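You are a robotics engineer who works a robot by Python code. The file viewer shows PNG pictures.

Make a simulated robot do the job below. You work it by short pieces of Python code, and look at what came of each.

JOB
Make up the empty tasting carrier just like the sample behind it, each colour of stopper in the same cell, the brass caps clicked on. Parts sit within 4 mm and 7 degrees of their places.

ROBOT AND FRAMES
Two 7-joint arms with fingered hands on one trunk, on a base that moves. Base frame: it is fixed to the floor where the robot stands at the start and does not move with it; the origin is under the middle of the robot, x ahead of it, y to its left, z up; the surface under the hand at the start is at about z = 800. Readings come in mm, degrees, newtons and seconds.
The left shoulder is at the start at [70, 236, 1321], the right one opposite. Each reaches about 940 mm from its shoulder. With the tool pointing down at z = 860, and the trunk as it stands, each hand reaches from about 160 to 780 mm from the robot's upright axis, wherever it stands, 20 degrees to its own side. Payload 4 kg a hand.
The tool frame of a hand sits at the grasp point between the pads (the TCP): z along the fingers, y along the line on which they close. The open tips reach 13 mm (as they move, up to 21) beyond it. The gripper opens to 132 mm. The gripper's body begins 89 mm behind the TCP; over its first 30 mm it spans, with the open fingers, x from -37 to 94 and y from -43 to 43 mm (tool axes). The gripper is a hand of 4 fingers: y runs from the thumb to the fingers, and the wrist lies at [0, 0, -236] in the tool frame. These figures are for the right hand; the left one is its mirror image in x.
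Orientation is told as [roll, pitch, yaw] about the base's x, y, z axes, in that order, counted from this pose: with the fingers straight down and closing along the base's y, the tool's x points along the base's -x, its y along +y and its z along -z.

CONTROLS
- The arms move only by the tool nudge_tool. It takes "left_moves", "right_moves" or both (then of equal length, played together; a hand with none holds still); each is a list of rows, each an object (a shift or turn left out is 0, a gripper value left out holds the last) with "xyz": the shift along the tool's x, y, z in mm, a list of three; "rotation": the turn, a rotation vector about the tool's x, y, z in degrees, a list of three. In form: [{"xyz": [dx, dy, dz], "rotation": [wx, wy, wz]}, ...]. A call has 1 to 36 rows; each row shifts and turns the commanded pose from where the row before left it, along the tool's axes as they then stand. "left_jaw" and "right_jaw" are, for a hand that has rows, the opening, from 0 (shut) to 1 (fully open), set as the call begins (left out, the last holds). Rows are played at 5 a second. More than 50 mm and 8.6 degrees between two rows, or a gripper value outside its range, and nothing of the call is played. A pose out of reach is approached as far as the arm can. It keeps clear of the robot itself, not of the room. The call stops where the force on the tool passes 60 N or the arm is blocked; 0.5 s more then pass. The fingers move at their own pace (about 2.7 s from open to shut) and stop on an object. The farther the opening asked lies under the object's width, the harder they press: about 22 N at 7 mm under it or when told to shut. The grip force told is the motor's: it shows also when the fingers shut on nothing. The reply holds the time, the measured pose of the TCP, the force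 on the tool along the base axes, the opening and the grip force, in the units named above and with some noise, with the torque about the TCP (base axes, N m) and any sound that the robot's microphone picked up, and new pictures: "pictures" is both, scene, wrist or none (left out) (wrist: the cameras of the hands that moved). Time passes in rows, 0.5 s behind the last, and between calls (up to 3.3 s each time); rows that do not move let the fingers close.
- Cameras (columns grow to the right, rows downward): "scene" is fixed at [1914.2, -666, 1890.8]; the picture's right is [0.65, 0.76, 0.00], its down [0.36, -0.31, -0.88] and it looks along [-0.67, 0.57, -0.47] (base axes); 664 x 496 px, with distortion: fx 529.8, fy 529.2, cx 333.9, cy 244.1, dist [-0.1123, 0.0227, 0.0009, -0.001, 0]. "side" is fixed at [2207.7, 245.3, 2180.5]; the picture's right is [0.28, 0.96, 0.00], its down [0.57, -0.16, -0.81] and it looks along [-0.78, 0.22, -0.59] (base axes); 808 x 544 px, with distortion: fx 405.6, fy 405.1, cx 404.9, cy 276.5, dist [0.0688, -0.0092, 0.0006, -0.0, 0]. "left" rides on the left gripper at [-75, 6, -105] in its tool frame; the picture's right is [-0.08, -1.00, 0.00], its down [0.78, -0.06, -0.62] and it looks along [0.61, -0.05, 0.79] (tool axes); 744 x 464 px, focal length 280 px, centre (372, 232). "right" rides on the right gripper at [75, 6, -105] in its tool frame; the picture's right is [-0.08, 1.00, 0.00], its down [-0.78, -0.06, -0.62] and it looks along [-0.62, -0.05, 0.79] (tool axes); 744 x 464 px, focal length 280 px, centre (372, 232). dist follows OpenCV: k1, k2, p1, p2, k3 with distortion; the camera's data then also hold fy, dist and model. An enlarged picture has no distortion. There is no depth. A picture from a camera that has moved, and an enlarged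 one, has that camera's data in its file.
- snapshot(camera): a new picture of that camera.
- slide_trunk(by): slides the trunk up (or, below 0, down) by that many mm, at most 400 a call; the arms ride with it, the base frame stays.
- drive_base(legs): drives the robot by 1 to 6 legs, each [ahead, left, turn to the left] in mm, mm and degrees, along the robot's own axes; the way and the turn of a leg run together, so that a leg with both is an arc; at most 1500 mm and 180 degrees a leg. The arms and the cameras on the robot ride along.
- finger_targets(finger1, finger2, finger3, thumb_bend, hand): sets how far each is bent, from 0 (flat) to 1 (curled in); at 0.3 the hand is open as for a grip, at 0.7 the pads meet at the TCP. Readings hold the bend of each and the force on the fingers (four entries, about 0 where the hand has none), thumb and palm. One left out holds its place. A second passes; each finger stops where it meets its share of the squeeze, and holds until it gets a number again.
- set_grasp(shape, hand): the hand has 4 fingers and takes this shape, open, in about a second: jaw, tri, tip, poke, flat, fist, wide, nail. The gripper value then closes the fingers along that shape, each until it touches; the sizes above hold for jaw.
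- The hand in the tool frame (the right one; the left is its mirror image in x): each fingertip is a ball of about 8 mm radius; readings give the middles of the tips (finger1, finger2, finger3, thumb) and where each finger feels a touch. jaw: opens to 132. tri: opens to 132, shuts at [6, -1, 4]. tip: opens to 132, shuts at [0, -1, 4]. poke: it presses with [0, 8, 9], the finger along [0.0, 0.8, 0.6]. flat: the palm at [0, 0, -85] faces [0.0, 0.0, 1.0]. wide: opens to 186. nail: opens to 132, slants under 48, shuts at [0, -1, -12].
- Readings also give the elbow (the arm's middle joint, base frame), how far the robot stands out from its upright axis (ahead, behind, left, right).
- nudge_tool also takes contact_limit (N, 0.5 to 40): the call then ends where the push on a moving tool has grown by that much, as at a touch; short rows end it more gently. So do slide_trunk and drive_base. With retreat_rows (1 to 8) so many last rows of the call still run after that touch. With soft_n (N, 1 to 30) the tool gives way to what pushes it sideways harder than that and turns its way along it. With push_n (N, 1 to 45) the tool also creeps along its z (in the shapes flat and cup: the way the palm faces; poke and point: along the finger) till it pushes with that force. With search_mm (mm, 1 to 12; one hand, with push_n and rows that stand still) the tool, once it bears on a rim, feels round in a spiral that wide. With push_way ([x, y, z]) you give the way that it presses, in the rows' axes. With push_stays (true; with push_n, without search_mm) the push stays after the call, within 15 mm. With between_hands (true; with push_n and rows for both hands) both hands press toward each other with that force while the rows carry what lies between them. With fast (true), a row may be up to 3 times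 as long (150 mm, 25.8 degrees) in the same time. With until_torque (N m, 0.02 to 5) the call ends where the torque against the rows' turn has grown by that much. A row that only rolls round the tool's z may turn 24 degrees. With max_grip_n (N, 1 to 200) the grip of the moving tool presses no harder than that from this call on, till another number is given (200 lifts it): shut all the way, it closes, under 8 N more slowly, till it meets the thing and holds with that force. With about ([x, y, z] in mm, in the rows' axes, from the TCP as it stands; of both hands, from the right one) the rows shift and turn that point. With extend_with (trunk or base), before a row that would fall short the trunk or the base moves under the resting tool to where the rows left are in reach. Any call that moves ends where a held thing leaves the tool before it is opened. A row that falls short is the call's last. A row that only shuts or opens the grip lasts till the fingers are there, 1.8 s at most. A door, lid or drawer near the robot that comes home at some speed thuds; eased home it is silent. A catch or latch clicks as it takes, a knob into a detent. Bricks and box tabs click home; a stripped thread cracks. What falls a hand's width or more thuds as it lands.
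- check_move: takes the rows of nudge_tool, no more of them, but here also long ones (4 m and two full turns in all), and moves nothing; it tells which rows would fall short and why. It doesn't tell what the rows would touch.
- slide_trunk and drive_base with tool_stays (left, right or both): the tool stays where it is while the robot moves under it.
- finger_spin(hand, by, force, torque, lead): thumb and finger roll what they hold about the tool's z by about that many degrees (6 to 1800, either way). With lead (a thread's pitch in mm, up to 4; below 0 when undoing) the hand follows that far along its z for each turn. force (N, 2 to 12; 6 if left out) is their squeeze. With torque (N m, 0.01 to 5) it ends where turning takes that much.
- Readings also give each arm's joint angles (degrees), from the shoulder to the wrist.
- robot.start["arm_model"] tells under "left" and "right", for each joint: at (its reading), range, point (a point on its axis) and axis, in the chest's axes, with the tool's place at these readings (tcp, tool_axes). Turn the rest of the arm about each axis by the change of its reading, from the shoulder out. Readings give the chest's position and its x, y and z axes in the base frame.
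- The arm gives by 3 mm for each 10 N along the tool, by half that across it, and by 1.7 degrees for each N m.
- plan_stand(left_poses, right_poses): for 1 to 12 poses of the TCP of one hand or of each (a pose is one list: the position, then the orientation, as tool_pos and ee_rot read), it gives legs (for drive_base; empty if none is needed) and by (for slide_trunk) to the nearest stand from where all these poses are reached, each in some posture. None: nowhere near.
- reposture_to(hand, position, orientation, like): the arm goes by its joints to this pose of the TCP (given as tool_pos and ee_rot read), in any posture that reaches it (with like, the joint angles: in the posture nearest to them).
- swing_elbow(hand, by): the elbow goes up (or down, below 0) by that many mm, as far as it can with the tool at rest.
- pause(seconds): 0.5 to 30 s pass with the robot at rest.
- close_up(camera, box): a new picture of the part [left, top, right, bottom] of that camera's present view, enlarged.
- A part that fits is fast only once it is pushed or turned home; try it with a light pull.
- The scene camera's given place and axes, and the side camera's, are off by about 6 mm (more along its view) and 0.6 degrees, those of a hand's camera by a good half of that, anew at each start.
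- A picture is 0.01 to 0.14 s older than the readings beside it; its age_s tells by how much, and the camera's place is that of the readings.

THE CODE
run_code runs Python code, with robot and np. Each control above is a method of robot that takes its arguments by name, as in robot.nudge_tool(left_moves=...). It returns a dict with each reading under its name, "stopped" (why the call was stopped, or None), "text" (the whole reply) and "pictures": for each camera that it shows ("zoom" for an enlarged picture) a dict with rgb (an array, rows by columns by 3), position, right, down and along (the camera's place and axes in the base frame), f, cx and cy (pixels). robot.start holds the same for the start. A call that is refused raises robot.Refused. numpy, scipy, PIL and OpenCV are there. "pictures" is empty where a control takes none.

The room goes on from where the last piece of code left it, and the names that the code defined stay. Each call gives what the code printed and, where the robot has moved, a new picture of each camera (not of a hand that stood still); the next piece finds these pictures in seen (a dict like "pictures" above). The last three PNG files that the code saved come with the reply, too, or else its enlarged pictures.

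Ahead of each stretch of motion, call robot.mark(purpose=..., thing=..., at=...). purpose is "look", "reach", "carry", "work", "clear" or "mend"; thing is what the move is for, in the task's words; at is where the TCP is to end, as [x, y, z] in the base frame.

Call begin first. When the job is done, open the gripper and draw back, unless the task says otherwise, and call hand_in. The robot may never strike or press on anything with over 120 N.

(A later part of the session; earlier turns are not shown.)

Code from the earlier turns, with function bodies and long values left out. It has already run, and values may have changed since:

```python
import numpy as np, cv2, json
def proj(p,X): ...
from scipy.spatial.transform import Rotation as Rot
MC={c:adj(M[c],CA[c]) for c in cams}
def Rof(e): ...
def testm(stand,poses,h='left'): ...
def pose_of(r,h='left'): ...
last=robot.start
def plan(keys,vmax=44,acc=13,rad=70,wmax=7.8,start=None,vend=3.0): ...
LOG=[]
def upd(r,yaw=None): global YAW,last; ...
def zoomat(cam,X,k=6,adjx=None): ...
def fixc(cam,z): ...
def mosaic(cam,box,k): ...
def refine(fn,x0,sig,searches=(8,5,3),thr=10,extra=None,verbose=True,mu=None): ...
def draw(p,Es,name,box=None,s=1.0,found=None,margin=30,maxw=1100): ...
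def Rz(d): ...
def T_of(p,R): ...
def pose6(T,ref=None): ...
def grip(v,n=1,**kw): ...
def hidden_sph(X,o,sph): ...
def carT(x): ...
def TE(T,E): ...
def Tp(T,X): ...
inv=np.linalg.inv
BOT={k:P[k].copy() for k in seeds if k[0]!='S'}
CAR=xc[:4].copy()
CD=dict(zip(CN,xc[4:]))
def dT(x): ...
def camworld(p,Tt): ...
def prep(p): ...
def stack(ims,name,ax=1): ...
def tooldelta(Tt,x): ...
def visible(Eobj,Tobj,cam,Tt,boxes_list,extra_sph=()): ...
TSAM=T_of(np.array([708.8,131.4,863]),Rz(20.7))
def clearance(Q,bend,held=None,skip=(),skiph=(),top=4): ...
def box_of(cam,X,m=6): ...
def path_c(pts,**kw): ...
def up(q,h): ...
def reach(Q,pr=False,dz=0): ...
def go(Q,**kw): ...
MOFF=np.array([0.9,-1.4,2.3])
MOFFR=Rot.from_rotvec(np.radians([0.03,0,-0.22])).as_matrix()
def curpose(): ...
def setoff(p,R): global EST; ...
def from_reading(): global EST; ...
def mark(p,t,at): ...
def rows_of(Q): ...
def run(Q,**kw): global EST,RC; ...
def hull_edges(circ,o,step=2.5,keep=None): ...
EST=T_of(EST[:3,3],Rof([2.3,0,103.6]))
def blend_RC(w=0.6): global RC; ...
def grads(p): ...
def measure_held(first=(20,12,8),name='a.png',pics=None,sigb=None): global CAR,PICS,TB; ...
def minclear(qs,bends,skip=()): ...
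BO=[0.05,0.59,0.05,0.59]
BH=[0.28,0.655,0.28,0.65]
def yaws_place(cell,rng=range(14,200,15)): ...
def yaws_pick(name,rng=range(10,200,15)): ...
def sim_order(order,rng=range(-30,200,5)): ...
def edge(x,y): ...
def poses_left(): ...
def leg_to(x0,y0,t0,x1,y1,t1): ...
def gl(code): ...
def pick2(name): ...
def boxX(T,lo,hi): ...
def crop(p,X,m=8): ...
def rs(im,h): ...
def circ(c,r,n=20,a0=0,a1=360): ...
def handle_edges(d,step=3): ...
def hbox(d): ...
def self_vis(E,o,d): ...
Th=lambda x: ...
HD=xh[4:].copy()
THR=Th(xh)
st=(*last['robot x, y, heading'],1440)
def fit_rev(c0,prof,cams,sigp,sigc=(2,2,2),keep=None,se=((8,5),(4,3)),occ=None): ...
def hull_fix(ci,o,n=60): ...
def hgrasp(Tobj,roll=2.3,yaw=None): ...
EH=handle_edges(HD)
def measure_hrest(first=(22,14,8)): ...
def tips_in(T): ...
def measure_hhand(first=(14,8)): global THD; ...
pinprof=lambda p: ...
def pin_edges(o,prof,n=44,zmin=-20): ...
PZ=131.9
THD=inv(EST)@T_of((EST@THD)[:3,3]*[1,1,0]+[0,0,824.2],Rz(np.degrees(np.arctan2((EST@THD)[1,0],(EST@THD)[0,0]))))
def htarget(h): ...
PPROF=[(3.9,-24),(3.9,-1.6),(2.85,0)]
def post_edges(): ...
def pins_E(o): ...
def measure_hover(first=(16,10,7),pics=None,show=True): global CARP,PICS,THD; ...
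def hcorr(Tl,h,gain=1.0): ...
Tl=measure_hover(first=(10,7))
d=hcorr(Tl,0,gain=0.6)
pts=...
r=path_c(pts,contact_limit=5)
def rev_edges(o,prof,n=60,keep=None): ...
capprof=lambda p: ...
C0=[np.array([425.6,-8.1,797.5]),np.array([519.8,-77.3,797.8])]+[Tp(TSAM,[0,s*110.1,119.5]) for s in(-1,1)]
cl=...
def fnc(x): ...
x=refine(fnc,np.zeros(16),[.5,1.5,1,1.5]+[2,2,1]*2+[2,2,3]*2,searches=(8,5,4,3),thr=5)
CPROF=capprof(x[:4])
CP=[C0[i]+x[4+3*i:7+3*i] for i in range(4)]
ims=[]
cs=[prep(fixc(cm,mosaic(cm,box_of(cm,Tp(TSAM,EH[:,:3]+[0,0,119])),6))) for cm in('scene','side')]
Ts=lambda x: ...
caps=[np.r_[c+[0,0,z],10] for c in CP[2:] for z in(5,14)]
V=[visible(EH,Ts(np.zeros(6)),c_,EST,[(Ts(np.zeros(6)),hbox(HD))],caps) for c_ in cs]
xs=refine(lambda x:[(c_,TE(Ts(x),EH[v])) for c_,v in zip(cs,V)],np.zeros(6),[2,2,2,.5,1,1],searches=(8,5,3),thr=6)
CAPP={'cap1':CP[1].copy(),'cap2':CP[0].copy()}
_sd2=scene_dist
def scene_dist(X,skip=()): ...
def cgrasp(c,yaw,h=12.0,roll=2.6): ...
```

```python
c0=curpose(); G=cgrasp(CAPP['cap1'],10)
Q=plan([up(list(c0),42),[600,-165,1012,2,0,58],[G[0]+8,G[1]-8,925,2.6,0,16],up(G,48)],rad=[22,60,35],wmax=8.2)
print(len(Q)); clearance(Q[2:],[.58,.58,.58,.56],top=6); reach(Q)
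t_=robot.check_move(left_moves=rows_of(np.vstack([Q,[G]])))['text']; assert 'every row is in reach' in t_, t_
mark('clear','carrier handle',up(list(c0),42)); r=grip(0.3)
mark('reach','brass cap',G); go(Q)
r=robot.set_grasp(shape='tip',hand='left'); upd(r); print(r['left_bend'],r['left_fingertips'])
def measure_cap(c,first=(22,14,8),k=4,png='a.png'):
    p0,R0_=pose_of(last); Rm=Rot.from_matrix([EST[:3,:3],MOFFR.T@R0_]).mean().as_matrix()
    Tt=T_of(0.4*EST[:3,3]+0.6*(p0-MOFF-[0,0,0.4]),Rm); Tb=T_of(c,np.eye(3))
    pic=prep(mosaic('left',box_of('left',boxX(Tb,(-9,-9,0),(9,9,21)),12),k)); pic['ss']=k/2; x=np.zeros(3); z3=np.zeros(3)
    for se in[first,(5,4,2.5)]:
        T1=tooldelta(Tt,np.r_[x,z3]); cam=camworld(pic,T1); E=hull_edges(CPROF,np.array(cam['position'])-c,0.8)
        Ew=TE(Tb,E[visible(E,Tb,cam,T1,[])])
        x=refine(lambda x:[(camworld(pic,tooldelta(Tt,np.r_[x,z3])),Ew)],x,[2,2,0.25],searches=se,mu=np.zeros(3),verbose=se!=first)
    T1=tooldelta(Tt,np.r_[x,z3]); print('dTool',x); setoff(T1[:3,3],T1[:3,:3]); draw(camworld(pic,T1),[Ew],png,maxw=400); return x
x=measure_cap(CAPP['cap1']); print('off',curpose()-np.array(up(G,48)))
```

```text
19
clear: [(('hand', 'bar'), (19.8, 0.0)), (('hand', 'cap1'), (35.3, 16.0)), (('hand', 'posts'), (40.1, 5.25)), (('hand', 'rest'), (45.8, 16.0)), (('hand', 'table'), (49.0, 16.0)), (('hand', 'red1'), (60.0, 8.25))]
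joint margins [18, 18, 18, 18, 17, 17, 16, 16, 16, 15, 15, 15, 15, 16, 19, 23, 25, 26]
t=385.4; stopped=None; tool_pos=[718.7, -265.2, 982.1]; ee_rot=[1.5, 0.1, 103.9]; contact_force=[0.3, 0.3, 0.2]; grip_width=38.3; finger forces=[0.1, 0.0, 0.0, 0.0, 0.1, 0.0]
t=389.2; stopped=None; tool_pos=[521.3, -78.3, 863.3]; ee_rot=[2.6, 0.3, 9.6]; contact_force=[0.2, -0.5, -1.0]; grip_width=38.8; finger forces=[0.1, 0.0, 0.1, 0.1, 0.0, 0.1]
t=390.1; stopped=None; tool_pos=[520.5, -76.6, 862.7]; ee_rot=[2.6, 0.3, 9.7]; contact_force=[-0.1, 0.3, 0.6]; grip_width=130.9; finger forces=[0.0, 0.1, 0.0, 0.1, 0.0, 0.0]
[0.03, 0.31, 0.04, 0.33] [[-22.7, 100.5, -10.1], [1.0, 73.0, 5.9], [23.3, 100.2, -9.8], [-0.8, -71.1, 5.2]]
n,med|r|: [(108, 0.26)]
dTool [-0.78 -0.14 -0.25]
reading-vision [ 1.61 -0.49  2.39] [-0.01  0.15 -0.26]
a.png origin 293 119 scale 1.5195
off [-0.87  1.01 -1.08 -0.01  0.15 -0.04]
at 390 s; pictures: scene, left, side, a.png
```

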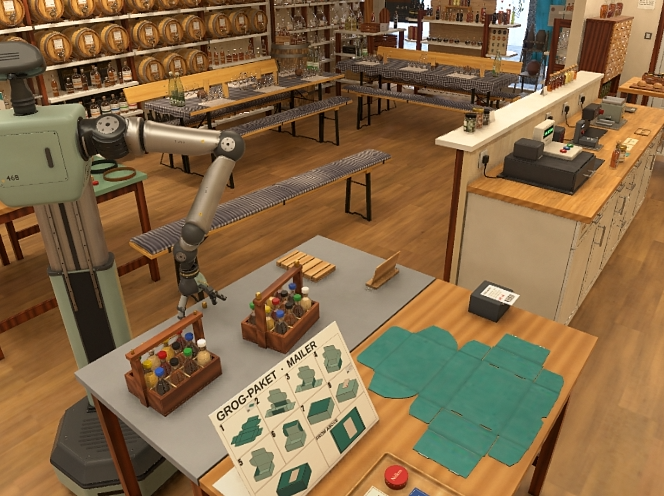

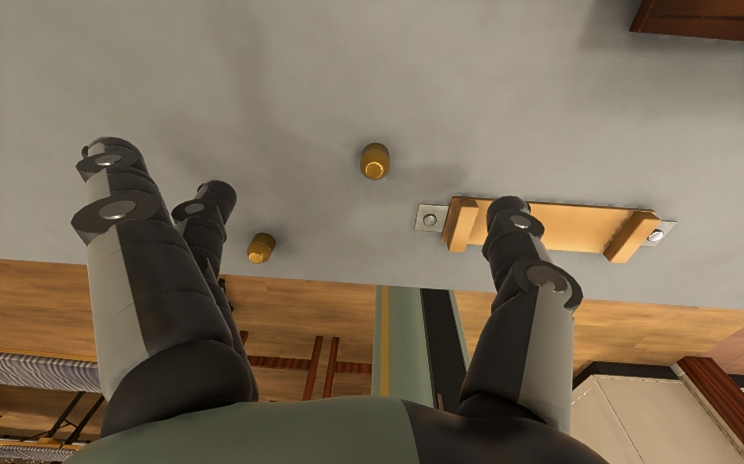

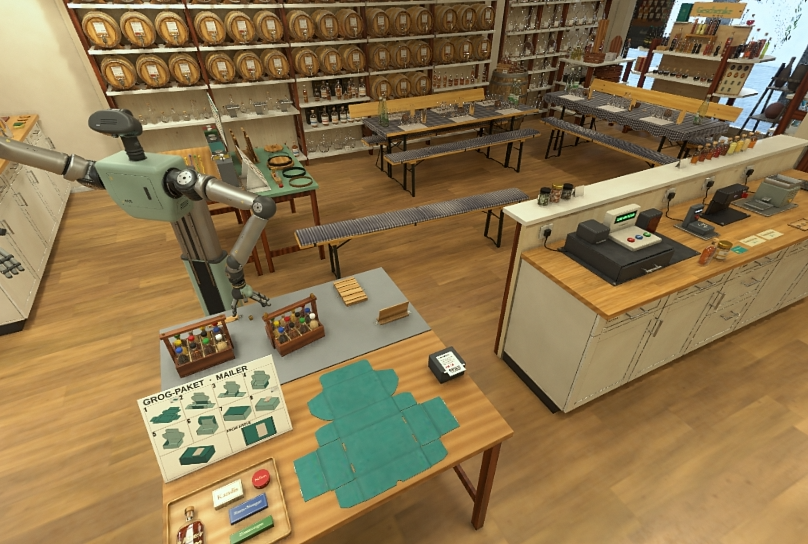

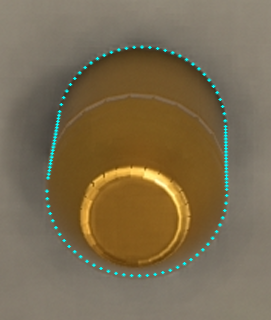

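```python
blend_RC(0.5); c0=curpose(); tg=np.array(up(G,0.3))
f=np.array([0,.06,.16,.29,.44,.59,.73,.85,.93,.98,1.]); 
r=run(c0+f[:,None]*(tg-c0),left_jaw=0.25,contact_limit=3); print(r['left_fingertips'],r['left_bend'])
x=measure_cap(CAPP['cap1'],first=(12,8)); print('off in tool',EST[:3,:3].T@(curpose()[:3]-G[:3])); print(tips_in(T_of(CAPP['cap1'],Rz(10))))
X=CAPP['cap1'][None]+[0,0,12]; c_=fixc('side',zoomat('side',X)); m=proj(c_,X)[0]; h=45*c_['f']/np.linalg.norm(X[0]-c_['position'])
tp=Tp(EST,np.array(last['left_fingertips'],float)); Es=[]
for t_,rr in((tp[1],8.3),(tp[3],9.5)):
    a=np.linspace(0,2*np.pi,24,endpoint=False); w=t_-c_['position']; w/=np.linalg.norm(w); u=np.cross(w,[0,0,1]); u/=np.linalg.norm(u); v=np.cross(w,u); Es.append(t_+rr*(np.cos(a)[:,None]*u+np.sin(a)[:,None]*v))
draw(c_,Es+[TE(T_of(CAPP['cap1'],np.eye(3)),hull_edges(CPROF,c_['position']-CAPP['cap1'],2))],'b.png',box=[m[0]-h,m[1]-h*.7,m[0]+h,m[1]+h*.7],s=800/(2*h));
```

```text
t=392.9; stopped=None; tool_pos=[520.6, -78.6, 816.1]; ee_rot=[2.6, 0.3, 9.7]; contact_force=[0.0, 1.0, -0.3]; grip_width=34.4; finger forces=[0.0, 0.1, 0.0, 0.0, 0.1, 0.0]
[[-22.6, 99.3, -8.9], [0.9, 23.9, 4.3], [22.3, 99.9, -8.8], [0.4, -26.7, 2.7]] [0.04, 0.6, 0.03, 0.59]
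n,med|r|: [(99, 0.28)]
dTool [ 0.26  0.72 -0.14]
reading-vision [ 0.61 -2.15  2.72] [-0.01  0.15 -0.26]
a.png origin 270 100 scale 1.2682
off in tool [-0.34  0.62  0.04]
[[ 23.05  99.81  29.42]
 [ -0.55  25.1   12.89]
 [-21.85 100.45  29.46]
 [ -0.09 -25.52  12.21]]
b.png origin 359 237 scale 7.9281
at 393 s; pictures: scene, left, side, a.png, b.png
```

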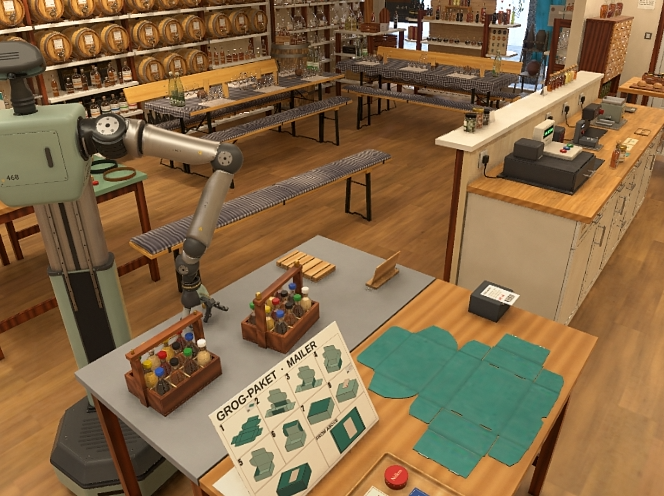

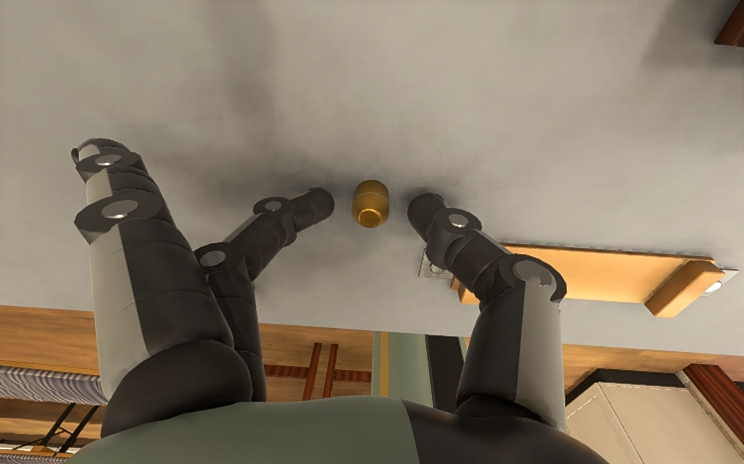

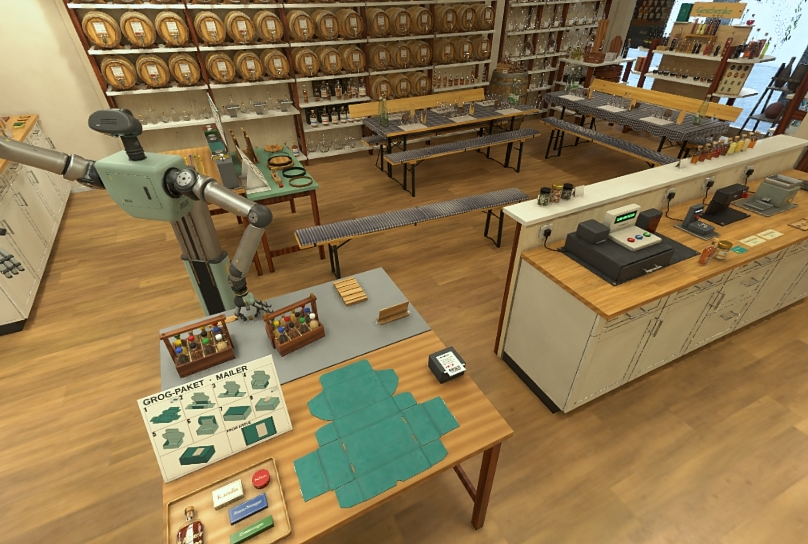

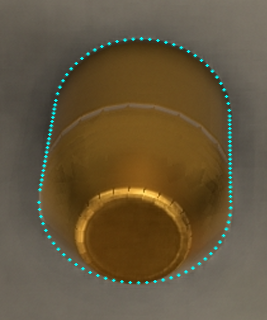

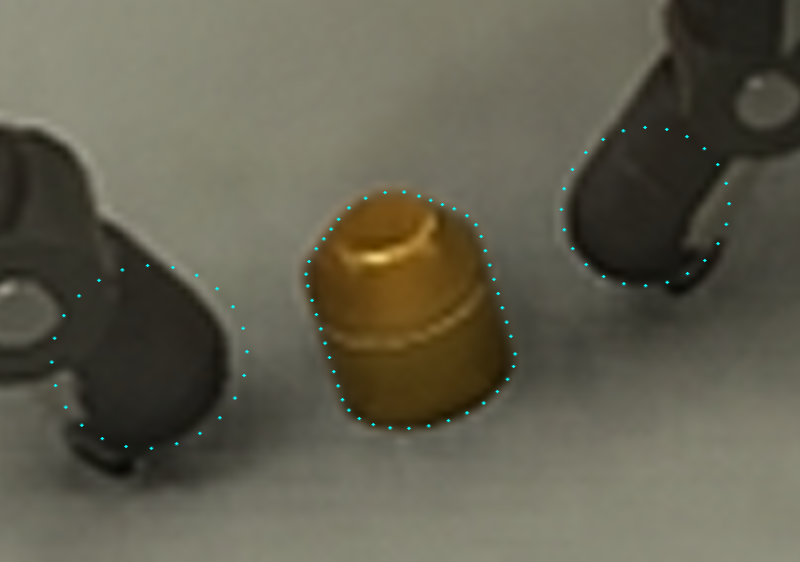

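```python
r=grip(0.0,n=1,max_grip_n=18); print(r['left_fingertips'],r['left_touch'],r['left_bend'],r['left_grasp_force'])
TC=inv(EST)@T_of(CAPP['cap1'],np.eye(3)); CAP0=CAPP.pop('cap1')
def cap_E(o,step=0.8):
    return hull_edges(CPROF,o,step)
def cdelta(x): return T_of(np.array([0,0,12.]),np.eye(3))@dT(np.r_[x[:5],0])@T_of(np.array([0,0,-12.]),np.eye(3))
def measure_chand(png='a.png'):
    global TC
    T=EST@TC; pic=prep(mosaic('left',box_of('left',boxX(T,(-9,-9,0),(9,9,21)),14),5)); cam=camworld(pic,EST); cam['ss']=2.0; x=np.zeros(5)
    for se in[(14,9,6),(4,3)]:
        T1=T@cdelta(x); E=cap_E(Tp(inv(T1),cam['position'])); Xt=Tp(inv(EST)@T1,E[:,:3]); c=Tp(inv(EST)@T1,[0,0,12])
        v=~((np.abs(Xt[:,1]-c[1])>7.6)&(Xt[:,2]<c[2]+7)); E=E[v]
        x=refine(lambda x:[(cam,TE(T@cdelta(x),E))],x,[1.5,1.5,.4,1.5,1.5],searches=se,mu=np.zeros(5),thr=8,verbose=se[0]==4)
    TC=TC@cdelta(x); print('d',x,'grip point in tool',Tp(TC,[0,0,12]),'axis in world',(EST@TC)[:3,2]); draw(cam,[TE(EST@TC,E)],png,maxw=600,margin=70)
measure_chand()
```

```text
t=394.6; stopped=None; tool_pos=[520.7, -78.6, 816.0]; ee_rot=[2.6, 0.3, 9.7]; contact_force=[0.3, -0.6, 0.4]; grip_width=14.7; finger forces=[0.0, 16.1, 0.0, 0.1, 16.1, 0.0]
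[[-23.0, 91.8, -2.4], [-0.1, 12.8, 4.2], [23.0, 91.1, -2.6], [-0.3, -15.5, 2.7]] [None, [-0.8, 8.1, 2.6], None, [0.5, -9.1, 2.6]] [0.13, 0.67, 0.12, 0.65] 18.5
n,med|r|: [(75, 0.43)]
d [-1.08  0.29  0.62  2.85 -2.11] grip point in tool [ 1.35 -0.72  3.46] axis in world [-0.04 -0.05  1.  ]
a.png origin 213 42 scale 1.2461
at 395 s; pictures: scene, left, side, a.png
```

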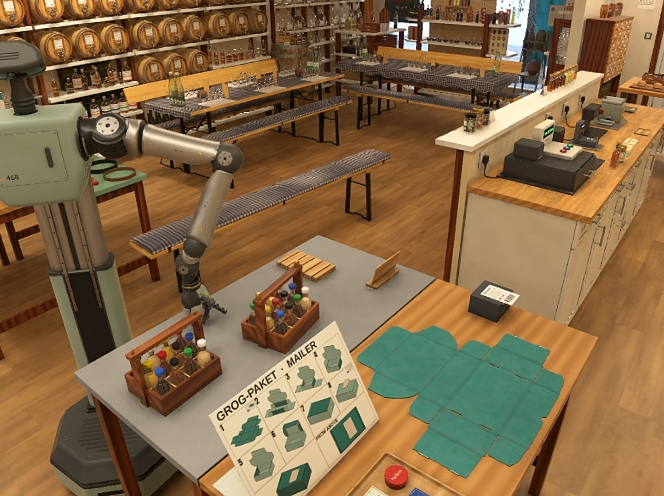

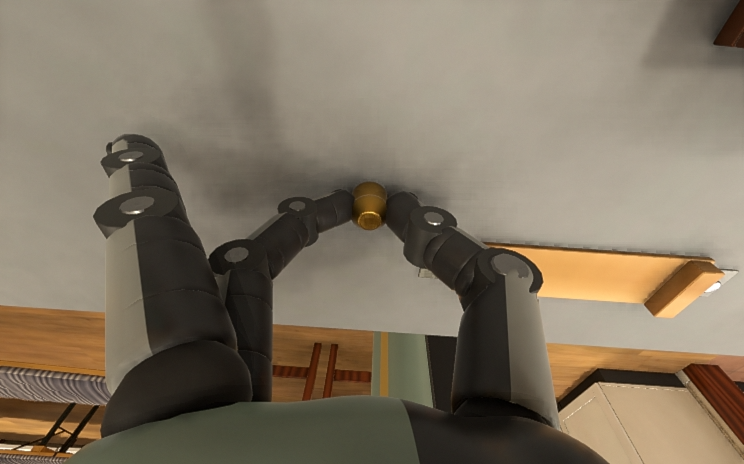

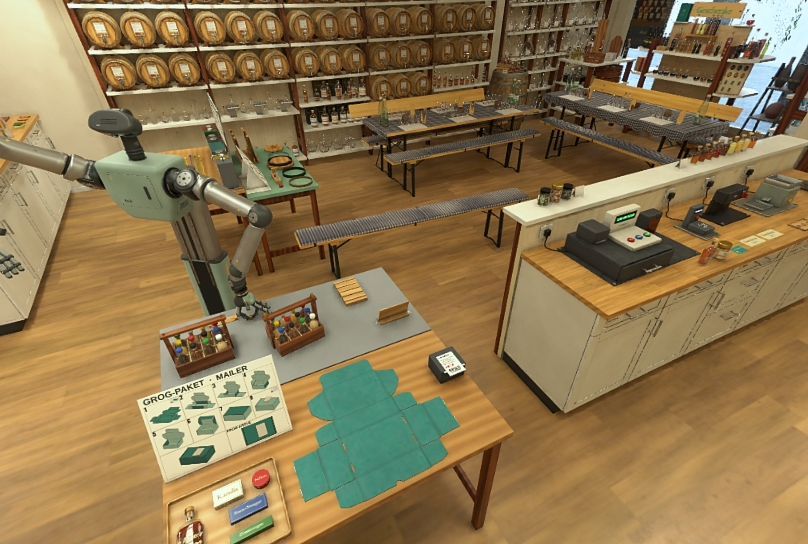

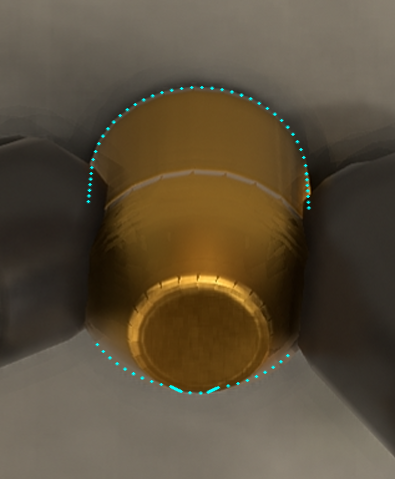

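```python
CAR=CAR+0.7*(CARP-CAR)
Tw=EST@TC; ax=Tw[:3,2]; w=np.cross(ax,[0,0,1.]); TC=inv(EST)@T_of(Tp(Tw,[0,0,12]),Rot.from_rotvec(0.5*w).as_matrix()@Tw[:3,:3])@T_of(np.array([0,0,-12.]),np.eye(3))
def ctarget(s,h,yaw):
    R=Rof([0,0,yaw]); ax=R@TC[:3,2]; w=np.cross(ax,[0,0,1.]); R=Rot.from_rotvec(w/max(np.linalg.norm(w),1e-9)*np.arcsin(np.linalg.norm(w))).as_matrix()@R
    return list(pose6(T_of(Tp(carT(CAR),[0,s*110.1,PZ+h])-R@TC[:3,3],R),yaw))
H=ctarget(1,7,10); print(H); c0=curpose()
Q=plan([up(list(c0),42),[590,-108,965],[668,-146,1040],[H[0],H[1],1040]+H[3:],H],rad=[26,60,25,16],acc=9,vmax=38)
csph=lambda:np.array([list(Tp(TC,[0,0,z]))+[9] for z in(5,14)])
print(len(Q)); clearance(Q[3:],[.2,.67,.2,.66],csph(),top=7,skip=('table',)); reach(Q)
def measure_cpin(s,first=(16,10,7),pics=None,sigin=(.6,.6,.8,2.5,2.5),top=0.0):
    global TC,PICS
    p0,R0_=pose_of(last); Tt=T_of(0.5*(EST[:3,3]+p0-MOFF),EST[:3,:3]); Tc0=carT(CAR); pin=np.array([0,s*110.1,PZ]); Xp=Tp(Tc0,[pin])
    if pics is None:
        pics=dict(scene=prep(fixc('scene',zoomat('scene',Xp))),side=prep(fixc('side',zoomat('side',Xp))),left=prep(mosaic('left',box_of('left',np.vstack([boxX(Tt@TC,(-9,-9,0),(9,9,21)),Tp(Tc0,[pin+[a,b,-13] for a in(-14,14) for b in(-18,18)])]),10),4)))
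    PICS=pics
    def parts(x):
        T1=tooldelta(Tt,np.r_[x[5:8],0,0,0]); return T1,T1@TC@cdelta(x[:5]),T_of(x[8:11],np.eye(3))@Tc0,[pics['scene'],pics['side'],dict(camworld(pics['left'],T1),ss=1.5)]
    def fn(x):
        T1,Tk,Tc,C=parts(x); Tb=Tc@T_of(np.array([x[11],x[12],CD['pz']+HD[2]+x[13]]),np.eye(3))
        return [(c_,np.vstack([TE(Tk,e),TE(Tc,b),TE(Tb,h_)])) for c_,e,b,h_ in zip(C,E1,E2,E3)]
    x=np.zeros(14); EHn=handle_edges(HD,1.2); EHn=EHn[(EHn[:,1]*s>60)&~((np.abs(EHn[:,0])<6)&(np.abs(np.abs(EHn[:,1])-110)<6))]
    for se in[first,(5,4),(3,2.5)]:
        T1,Tk,Tc,C=parts(x); Tb=Tc@T_of(np.array([0,0,CD['pz']+HD[2]]),np.eye(3)); oc=[(Tb,hbox(HD))]; own=[np.r_[Tp(Tk,[0,0,z]),r_] for z,r_ in((2,9.4),(8,9.2),(14,8.8))]
        tips=[np.r_[t_,r_] for t_,r_ in zip(Tp(T1,np.array(last['left_fingertips'],float))[[1,3]],(8.6,9.6))]; E1=[];E2=[];E3=[]
        for c_ in C:
            e=cap_E(Tp(inv(Tk),c_['position']),0.7); X=Tp(Tk,e[:,:3]); o=np.array(c_['position'])
            Xt=Tp(inv(T1),X); cc=Tp(inv(T1)@Tk,[0,0,12]); v=~((np.abs(Xt[:,1]-cc[1])>7.4)&(Xt[:,2]<cc[2]+7.5))
            if c_['f']>1500: v&=~hidden_sph(X,o,[t_-[0,0,0,1.5] for t_ in tips])
            E1.append(e[v])
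            pe=TE(T_of(pin,np.eye(3)),pin_edges(Tp(inv(Tc),o)-pin,PPROF,n=70,zmin=-12)); E2.append(pe[visible(pe,Tc,c_,T1,oc,own)])
            E3.append(EHn[visible(EHn,Tb,c_,T1,oc,own+[np.r_[Tp(Tc,pin+[0,0,z]),5] for z in(-3,-9)]+[np.r_[BOT['red1']*0,0.1]])])
        x=refine(fn,x,np.r_[sigin,2,2,1.5,.5,.5,.5,.6,.6,.3],searches=se,mu=np.zeros(14),thr=6,verbose=se[0]==3)
    T1,Tk,Tc,C=parts(x); print('dIn',x[:5],'dTool',x[5:8],'dPin',x[8:11],'dBar',x[11:]); ims=[]
    for c_,E in fn(x):
        m=proj(c_,Tp(Tc,[pin+[0,0,6]]))[0]; h=27*c_['f']/np.linalg.norm(Tp(Tc,pin)-c_['position'])
        ims.append(draw(c_,[E[::2]],None,box=[m[0]-h*0.9,m[1]-h,m[0]+h*0.9,m[1]+h],s=520/(2*h)))
    stack(ims,'a.png'); TC=TC@cdelta(x[:5]); setoff(T1[:3,3],T1[:3,:3])
    Tl=T_of(-pin,np.eye(3))@inv(Tc)@Tk; print('mouth rel. pin tip',Tl[:3,3],'lean (deg, a b)',np.degrees(Tl[:2,2]),'sd',refine.sd[3:5]); return Tl
mark('carry','brass cap',ctarget(1,-13,10)); r=go(Q); print(r['left_touch'],r['left_bend'])
Tl=measure_cpin(1)
```

```text
[np.float64(695.5184229748372), np.float64(-157.01627862522216), np.float64(1017.7155570343111), np.float64(1.3651825728393774), np.float64(1.4408478664231983), np.float64(10.017167207934268)]
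15
clear: [(('held', 'posts'), (2.9, 11.0)), (('hand', 'posts'), (11.6, 11.0)), (('held', 'bar'), (15.9, 11.0)), (('hand', 'bar'), (22.1, 11.0)), (('hand', 'rest'), (57.6, 0.0)), (('held', 'rest'), (59.0, 0.0)), (('hand', 'cap2'), (64.4, 0.0))]
joint margins [32, 30, 26, 23, 21, 20, 19, 13, 9, 7, 8, 10, 13, 14]
t=397.8; stopped=None; tool_pos=[696.1, -158.7, 1022.1]; ee_rot=[1.5, 1.0, 9.8]; contact_force=[0.2, 1.5, 0.7]; grip_width=14.7; finger forces=[0.0, 15.8, 0.0, 0.0, 15.9, 0.0]
[None, [0.0, 7.6, 2.7], None, [0.6, -8.7, 2.8]] [0.15, 0.67, 0.26, 0.65]
n,med|r|: [(286, 0.24), (343, 0.22), (236, 0.18)]
dIn [ 0.94 -0.05  1.25  2.06  0.33] dTool [ 0.18 -0.55  0.32] dPin [ 0.21 -0.01 -0.15] dBar [-1.08 -0.05  0.49]
reading-vision [ 0.56 -1.    3.02] [ 0.21 -0.41 -0.22]
mouth rel. pin tip [ 0.59 -0.45  9.77] lean (deg, a b) [-0.16 -2.08] sd [0.34 0.41]
at 398 s; pictures: scene, left, side, a.png
```

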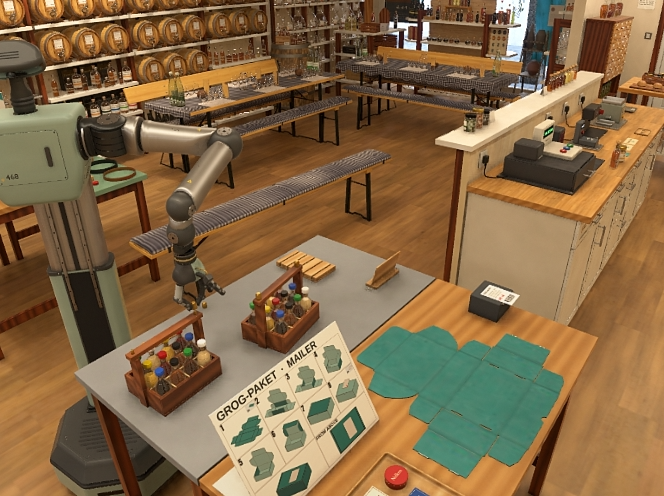

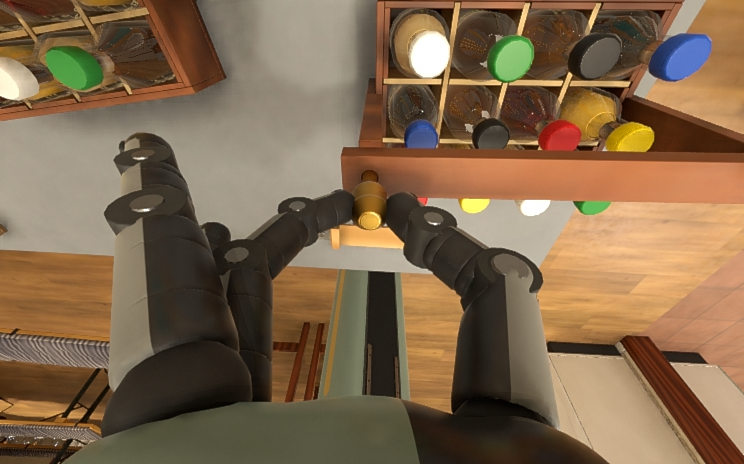

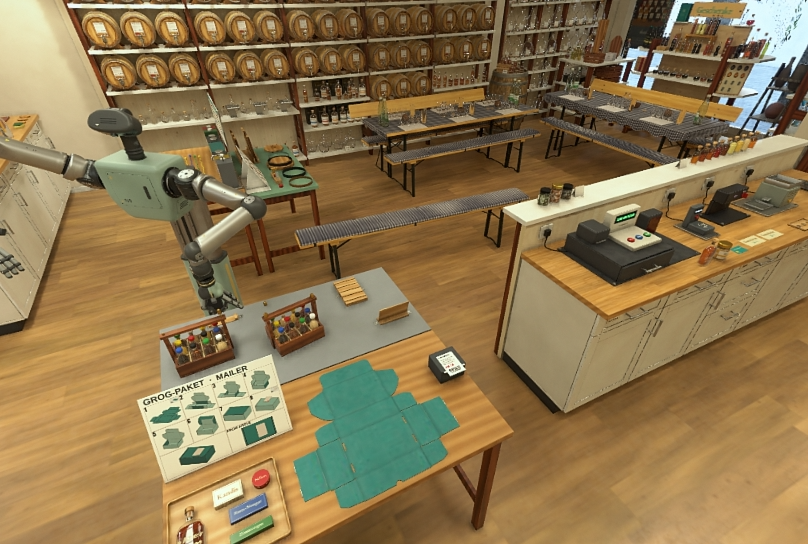

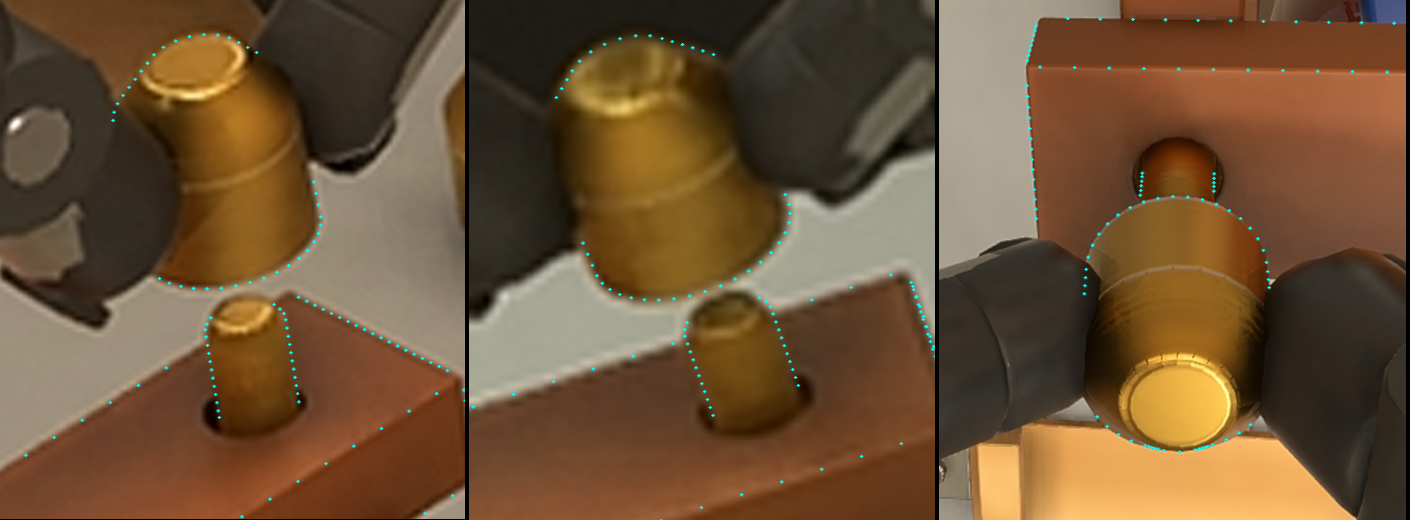

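```python
def ccorr(Tl,h,gain=1.0,rgain=1.0):
    rot=np.degrees(np.cross(Tl[:3,2],[0,0,1.]))*rgain
    tcp=Tp(Tl@inv(TC),[0,0,0]); c=Tl[:3,3]; d=np.array([0,0,h])-c; d[:2]*=gain
    d-=np.cross(np.radians(rot),c-tcp); return np.r_[d,rot]
blend_RC(0.5); d=ccorr(Tl,2.0,0.9,0.9); print(d)
r=path_c([d*[.5,.5,.35,.5,.5,.5],d*[.9,.9,.72,.9,.9,.9],d],contact_limit=3)
Tl=measure_cpin(1,first=(10,7),sigin=(.2,.2,.3,.6,.6))
```

```text
[-0.5   0.87 -7.78 -1.88  0.15  0.  ]
t=399.0; stopped=None; tool_pos=[696.4, -158.6, 1014.2]; ee_rot=[-0.3, 1.0, 9.8]; contact_force=[-0.1, 0.0, 0.2]; grip_width=14.7; finger forces=[0.1, 15.9, 0.1, 0.1, 15.9, 0.0]
n,med|r|: [(247, 0.25), (295, 0.2), (198, 0.3)]
dIn [-0.06 -0.06 -0.25  0.16  0.3 ] dTool [ 1.33  0.   -0.7 ] dPin [-0.44  0.    0.22] dBar [-0.55 -0.19  0.08]
reading-vision [-0.11 -1.51  3.3 ] [ 0.29 -0.42 -0.17]
mouth rel. pin tip [ 2.15 -0.7   0.99] lean (deg, a b) [ 0.24 -0.43] sd [0.36 0.33]
at 399 s; pictures: scene, left, side, a.png
```

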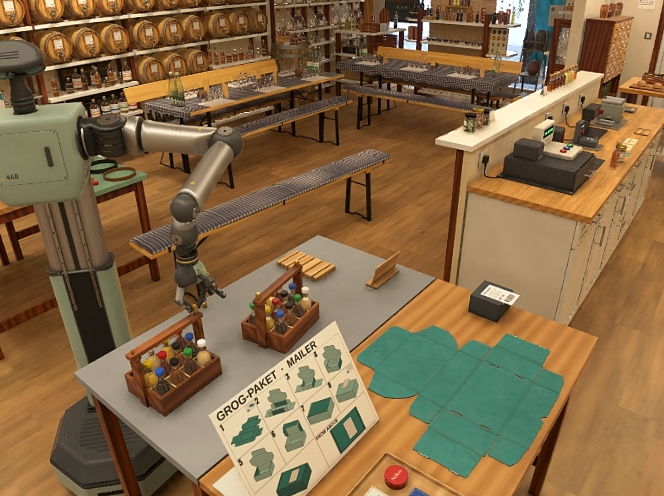

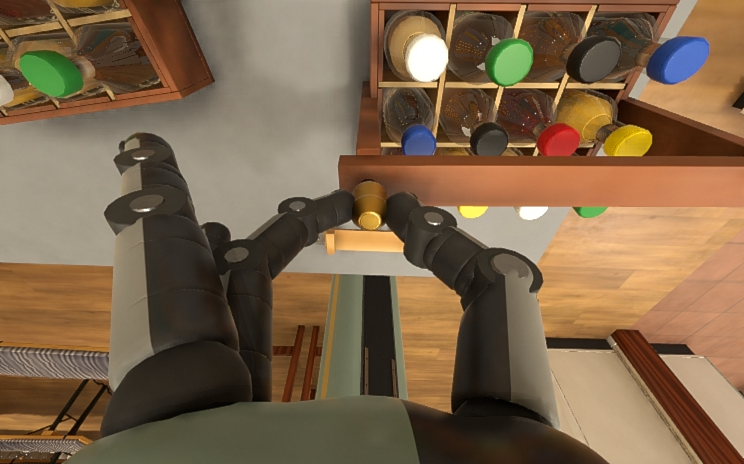

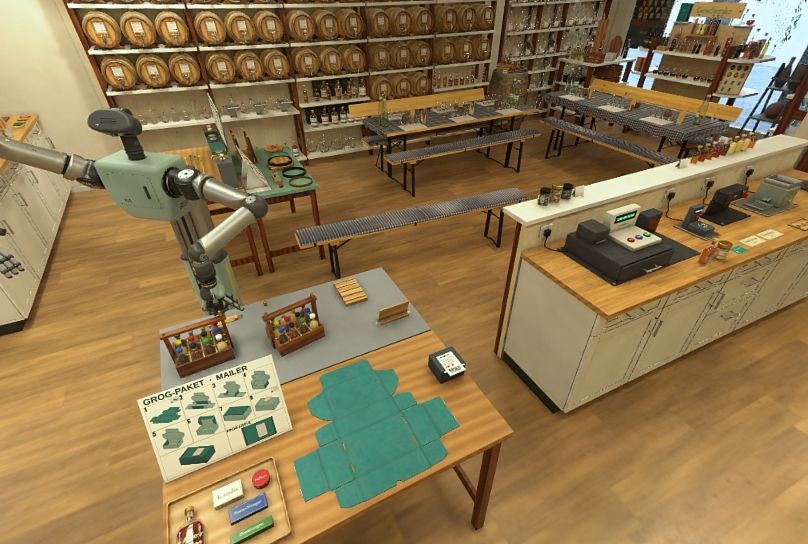

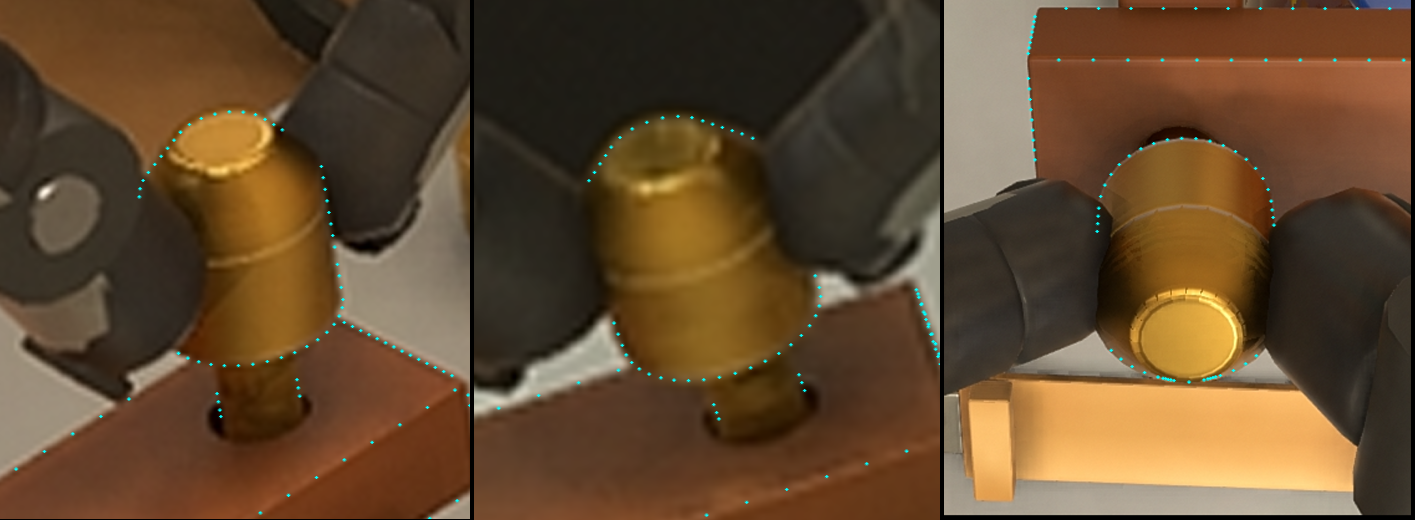

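```python
Tl[:3,3]=[1.5,-0.55,1.35]; d=ccorr(Tl,0,1.0,0.5); print(d)
pts=[np.r_[d[:2]*f,d[2]+h,d[3:]*f] for f,h in[(.7,1.2),(1,0.7),(1,-0.4),(1,-1.8),(1,-3.5),(1,-5.5),(1,-7.5),(1,-9.5),(1,-11),(1,-12.3),(1,-13)]]
z0=last['left_tool_pos'][2]
r=path_c(pts,contact_limit=4); print('went down',z0-r['left_tool_pos'][2],r['left_touch'],[l for l in r['text'].split('\n') if 'sound' in l or 'click' in l])
def look_pin(s,name='a.png',sz=520):
    Xp=Tp(carT(CAR),[[0,s*110.1,PZ]]); ims=[]
    for cm in('scene','side','left'):
        if cm=='left': c_=camworld(mosaic('left',box_of('left',boxX(T_of(Xp[0],np.eye(3)),(-14,-14,-14),(14,14,14)),10),4),EST)
        else: c_=fixc(cm,zoomat(cm,Xp))
        m=proj(c_,Xp)[0]; h=27*c_['f']/np.linalg.norm(Xp[0]-c_['position']); c=Tp(carT(CAR),[0,s*110.1,CD['pz']+HD[2]+0.3])
        ims.append(draw(c_,[TE(T_of(c,np.eye(3)),hull_edges(CPROF,c_['position']-c,2))],None,box=[m[0]-h*0.9,m[1]-h,m[0]+h*0.9,m[1]+h],s=sz/(2*h)))
    stack(ims,name)
look_pin(1)
```

```text
[-1.53  0.6  -1.35 -0.22 -0.12  0.  ]
t=401.6; stopped=None; tool_pos=[695.3, -158.5, 999.9]; ee_rot=[-0.7, 1.4, 9.7]; contact_force=[0.7, 1.9, 1.9]; grip_width=14.6; finger forces=[0.0, 16.8, 0.0, 0.0, 16.2, 0.0]
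went down 14.300000000000068 [None, [-0.1, 7.1, 2.7], None, [0.0, -9.4, 1.7]] []
at 402 s; pictures: scene, left, side, a.png
```

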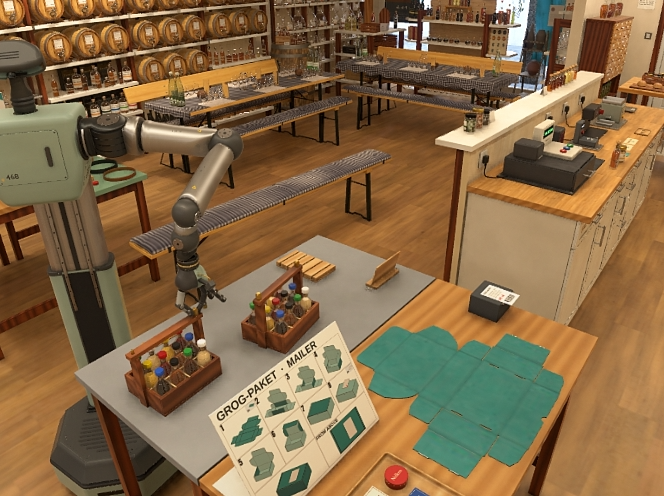

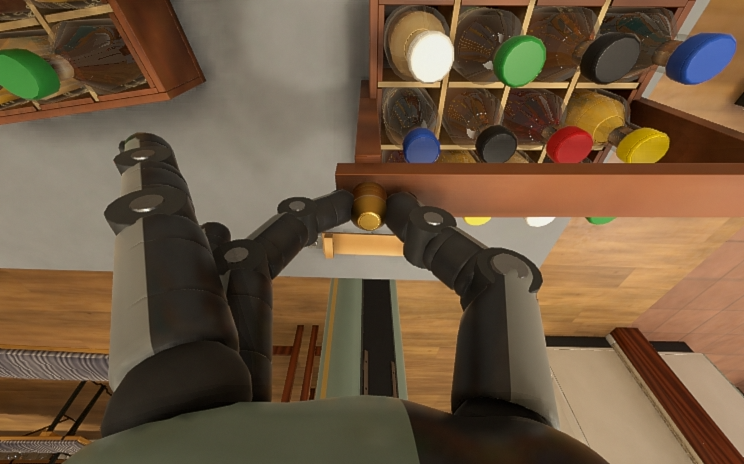

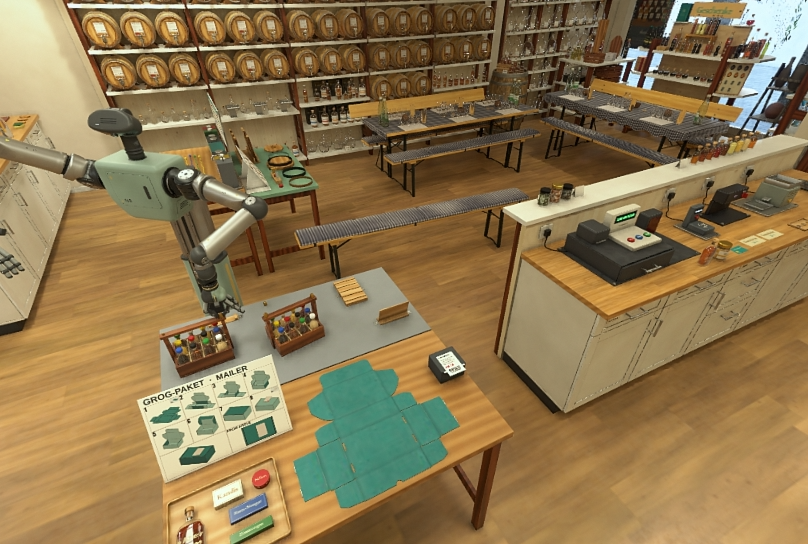

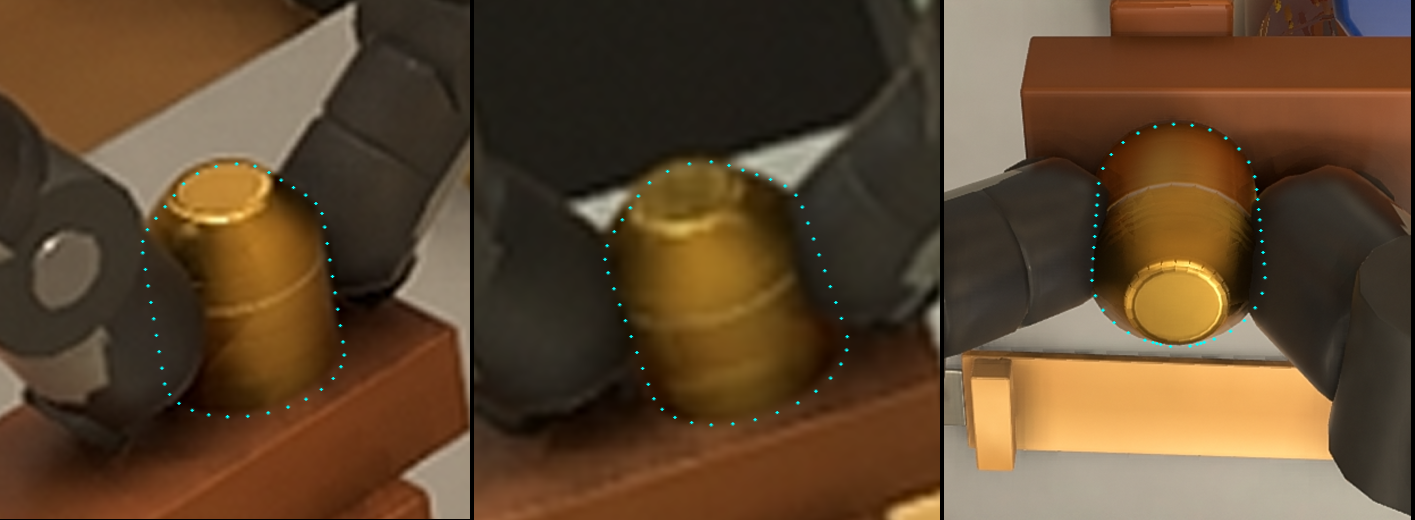

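```python
mark('work','brass cap',up(list(curpose()),-1))
r=path_c([[0,0,-h] for h in(1.2,2.5,3.8,5.0,5.6)],contact_limit=20)
print('\n'.join(l for l in r['text'].split('\n') if not l.startswith('right')))
EST_cmd=EST.copy(); from_reading(); look_pin(1)
```

```text
t=402.7; stopped=None; tool_pos=[696.0, -159.4, 998.7]; ee_rot=[-0.5, 1.3, 9.8]; contact_force=[-0.2, 2.1, 12.0]; grip_width=14.8; finger forces=[0.0, 20.9, 0.0, 0.1, 18.9, 0.0]
  >> heard: snap
  (pose from reading; off by [ 0.22 -1.14  5.46] )
t: 402.7
left_tool_pos: [696.0, -159.4, 998.7]
left_ee_rot: [-0.5, 1.3, 9.8]
left_contact_force: [-0.2, 2.1, 12.0]
left_torque: [0.03, 0.0, 0.0]
left_grip_width: 14.8
left_grasp_force: 18.0
left_shape: tip
left_bend: [0.15, 0.67, 0.26, 0.65]
left_finger forces: [0.0, 20.9, 0.0, 0.1, 18.9, 0.0]
left_fingertips: [[-23.4, 87.6, -1.0], [-0.1, 12.8, 4.2], [23.5, 77.8, 4.1], [-0.8, -14.9, 2.1]]
left_touch: [-, [0.7, 9.6, 3.4], -, [-0.4, -10.1, 3.5]]
left_joint angles: [73.1, 78.2, -96.5, 110.8, -69.2, -9.9, -112.0]
left_elbow: [562.1, 73.0, 1416.0]
left joints allow a turn about the tool's z of: [60.0, -280.0]
trunk travel left (down, up): [-924.0, 16.0]
robot x, y, heading: [151.6, -357.0, -27.5]
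stands out: [607.0, 288.0, 640.0, 503.0]
chest position: [155.2, -358.7, 1448.4]
chest axes: [[0.8875, -0.4608, -0.002], [0.4608, 0.8875, -0.0001], [0.0019, -0.0009, 1.0]]
heard: snap
at 403 s; pictures: scene, side, a.png
```

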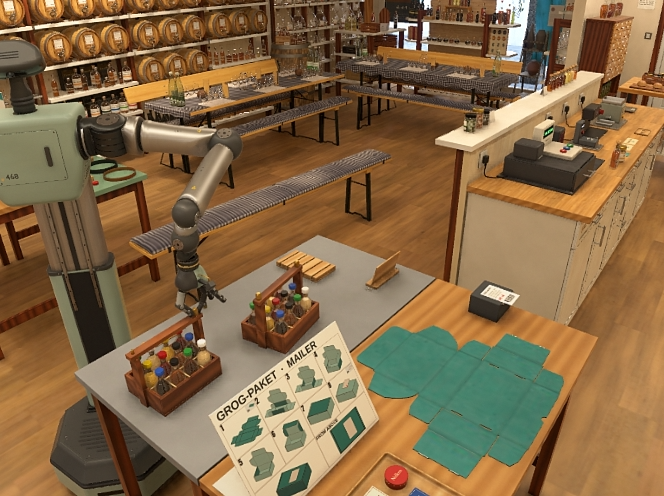

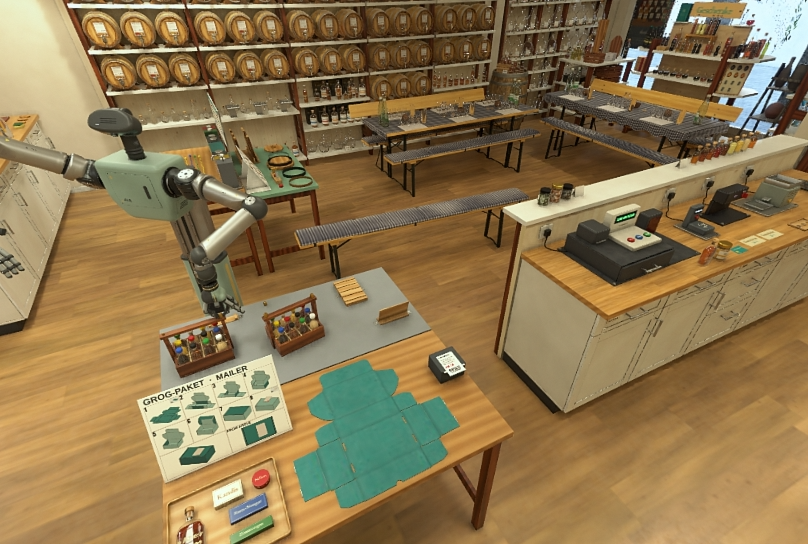

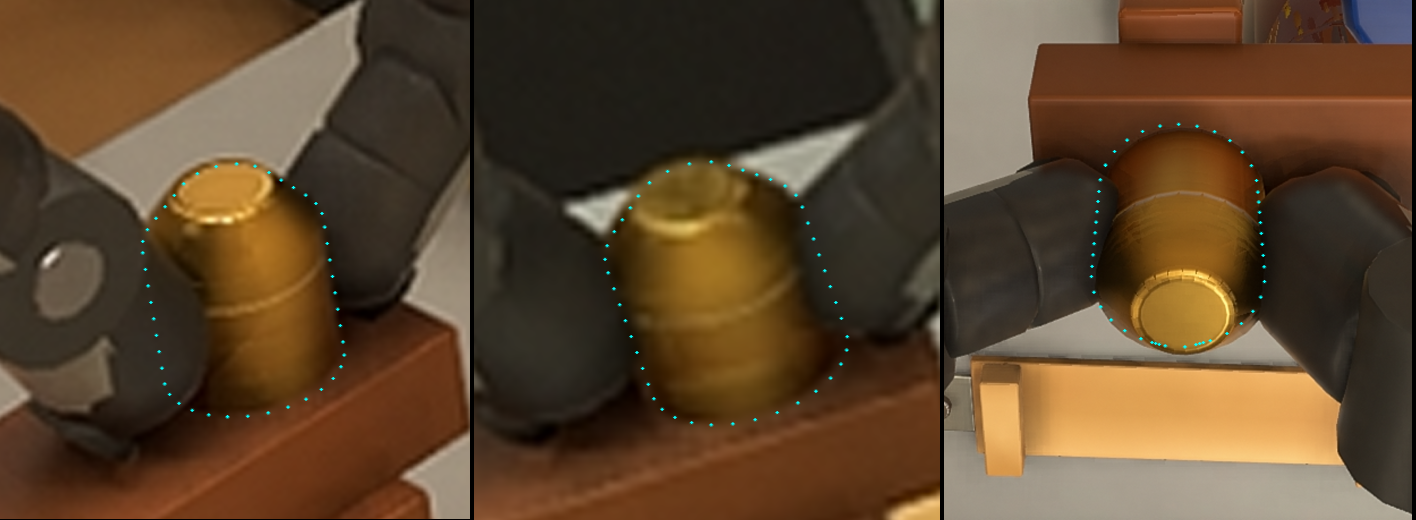

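```python
zp=last['left_tool_pos'][2]
r=path_c([[0,0,h] for h in(2.5,4.6,5.8,5.8,5.8)]); print(r.get('left_mean force'),r['left_tool_pos'][2]-zp)
from_reading(); look_pin(1)
```

```text
t=403.8; stopped=None; tool_pos=[693.6, -158.8, 999.5]; ee_rot=[-0.8, 1.0, 9.8]; contact_force=[2.0, 1.6, 1.8]; grip_width=14.7; finger forces=[0.1, 18.8, 0.0, 0.0, 16.4, 0.1]
  (pose from reading; off by [-2.4  0.6 -5. ] )
[1.66, 2.06, 0.37] 0.7999999999999545
at 404 s; pictures: scene, side, a.png
```

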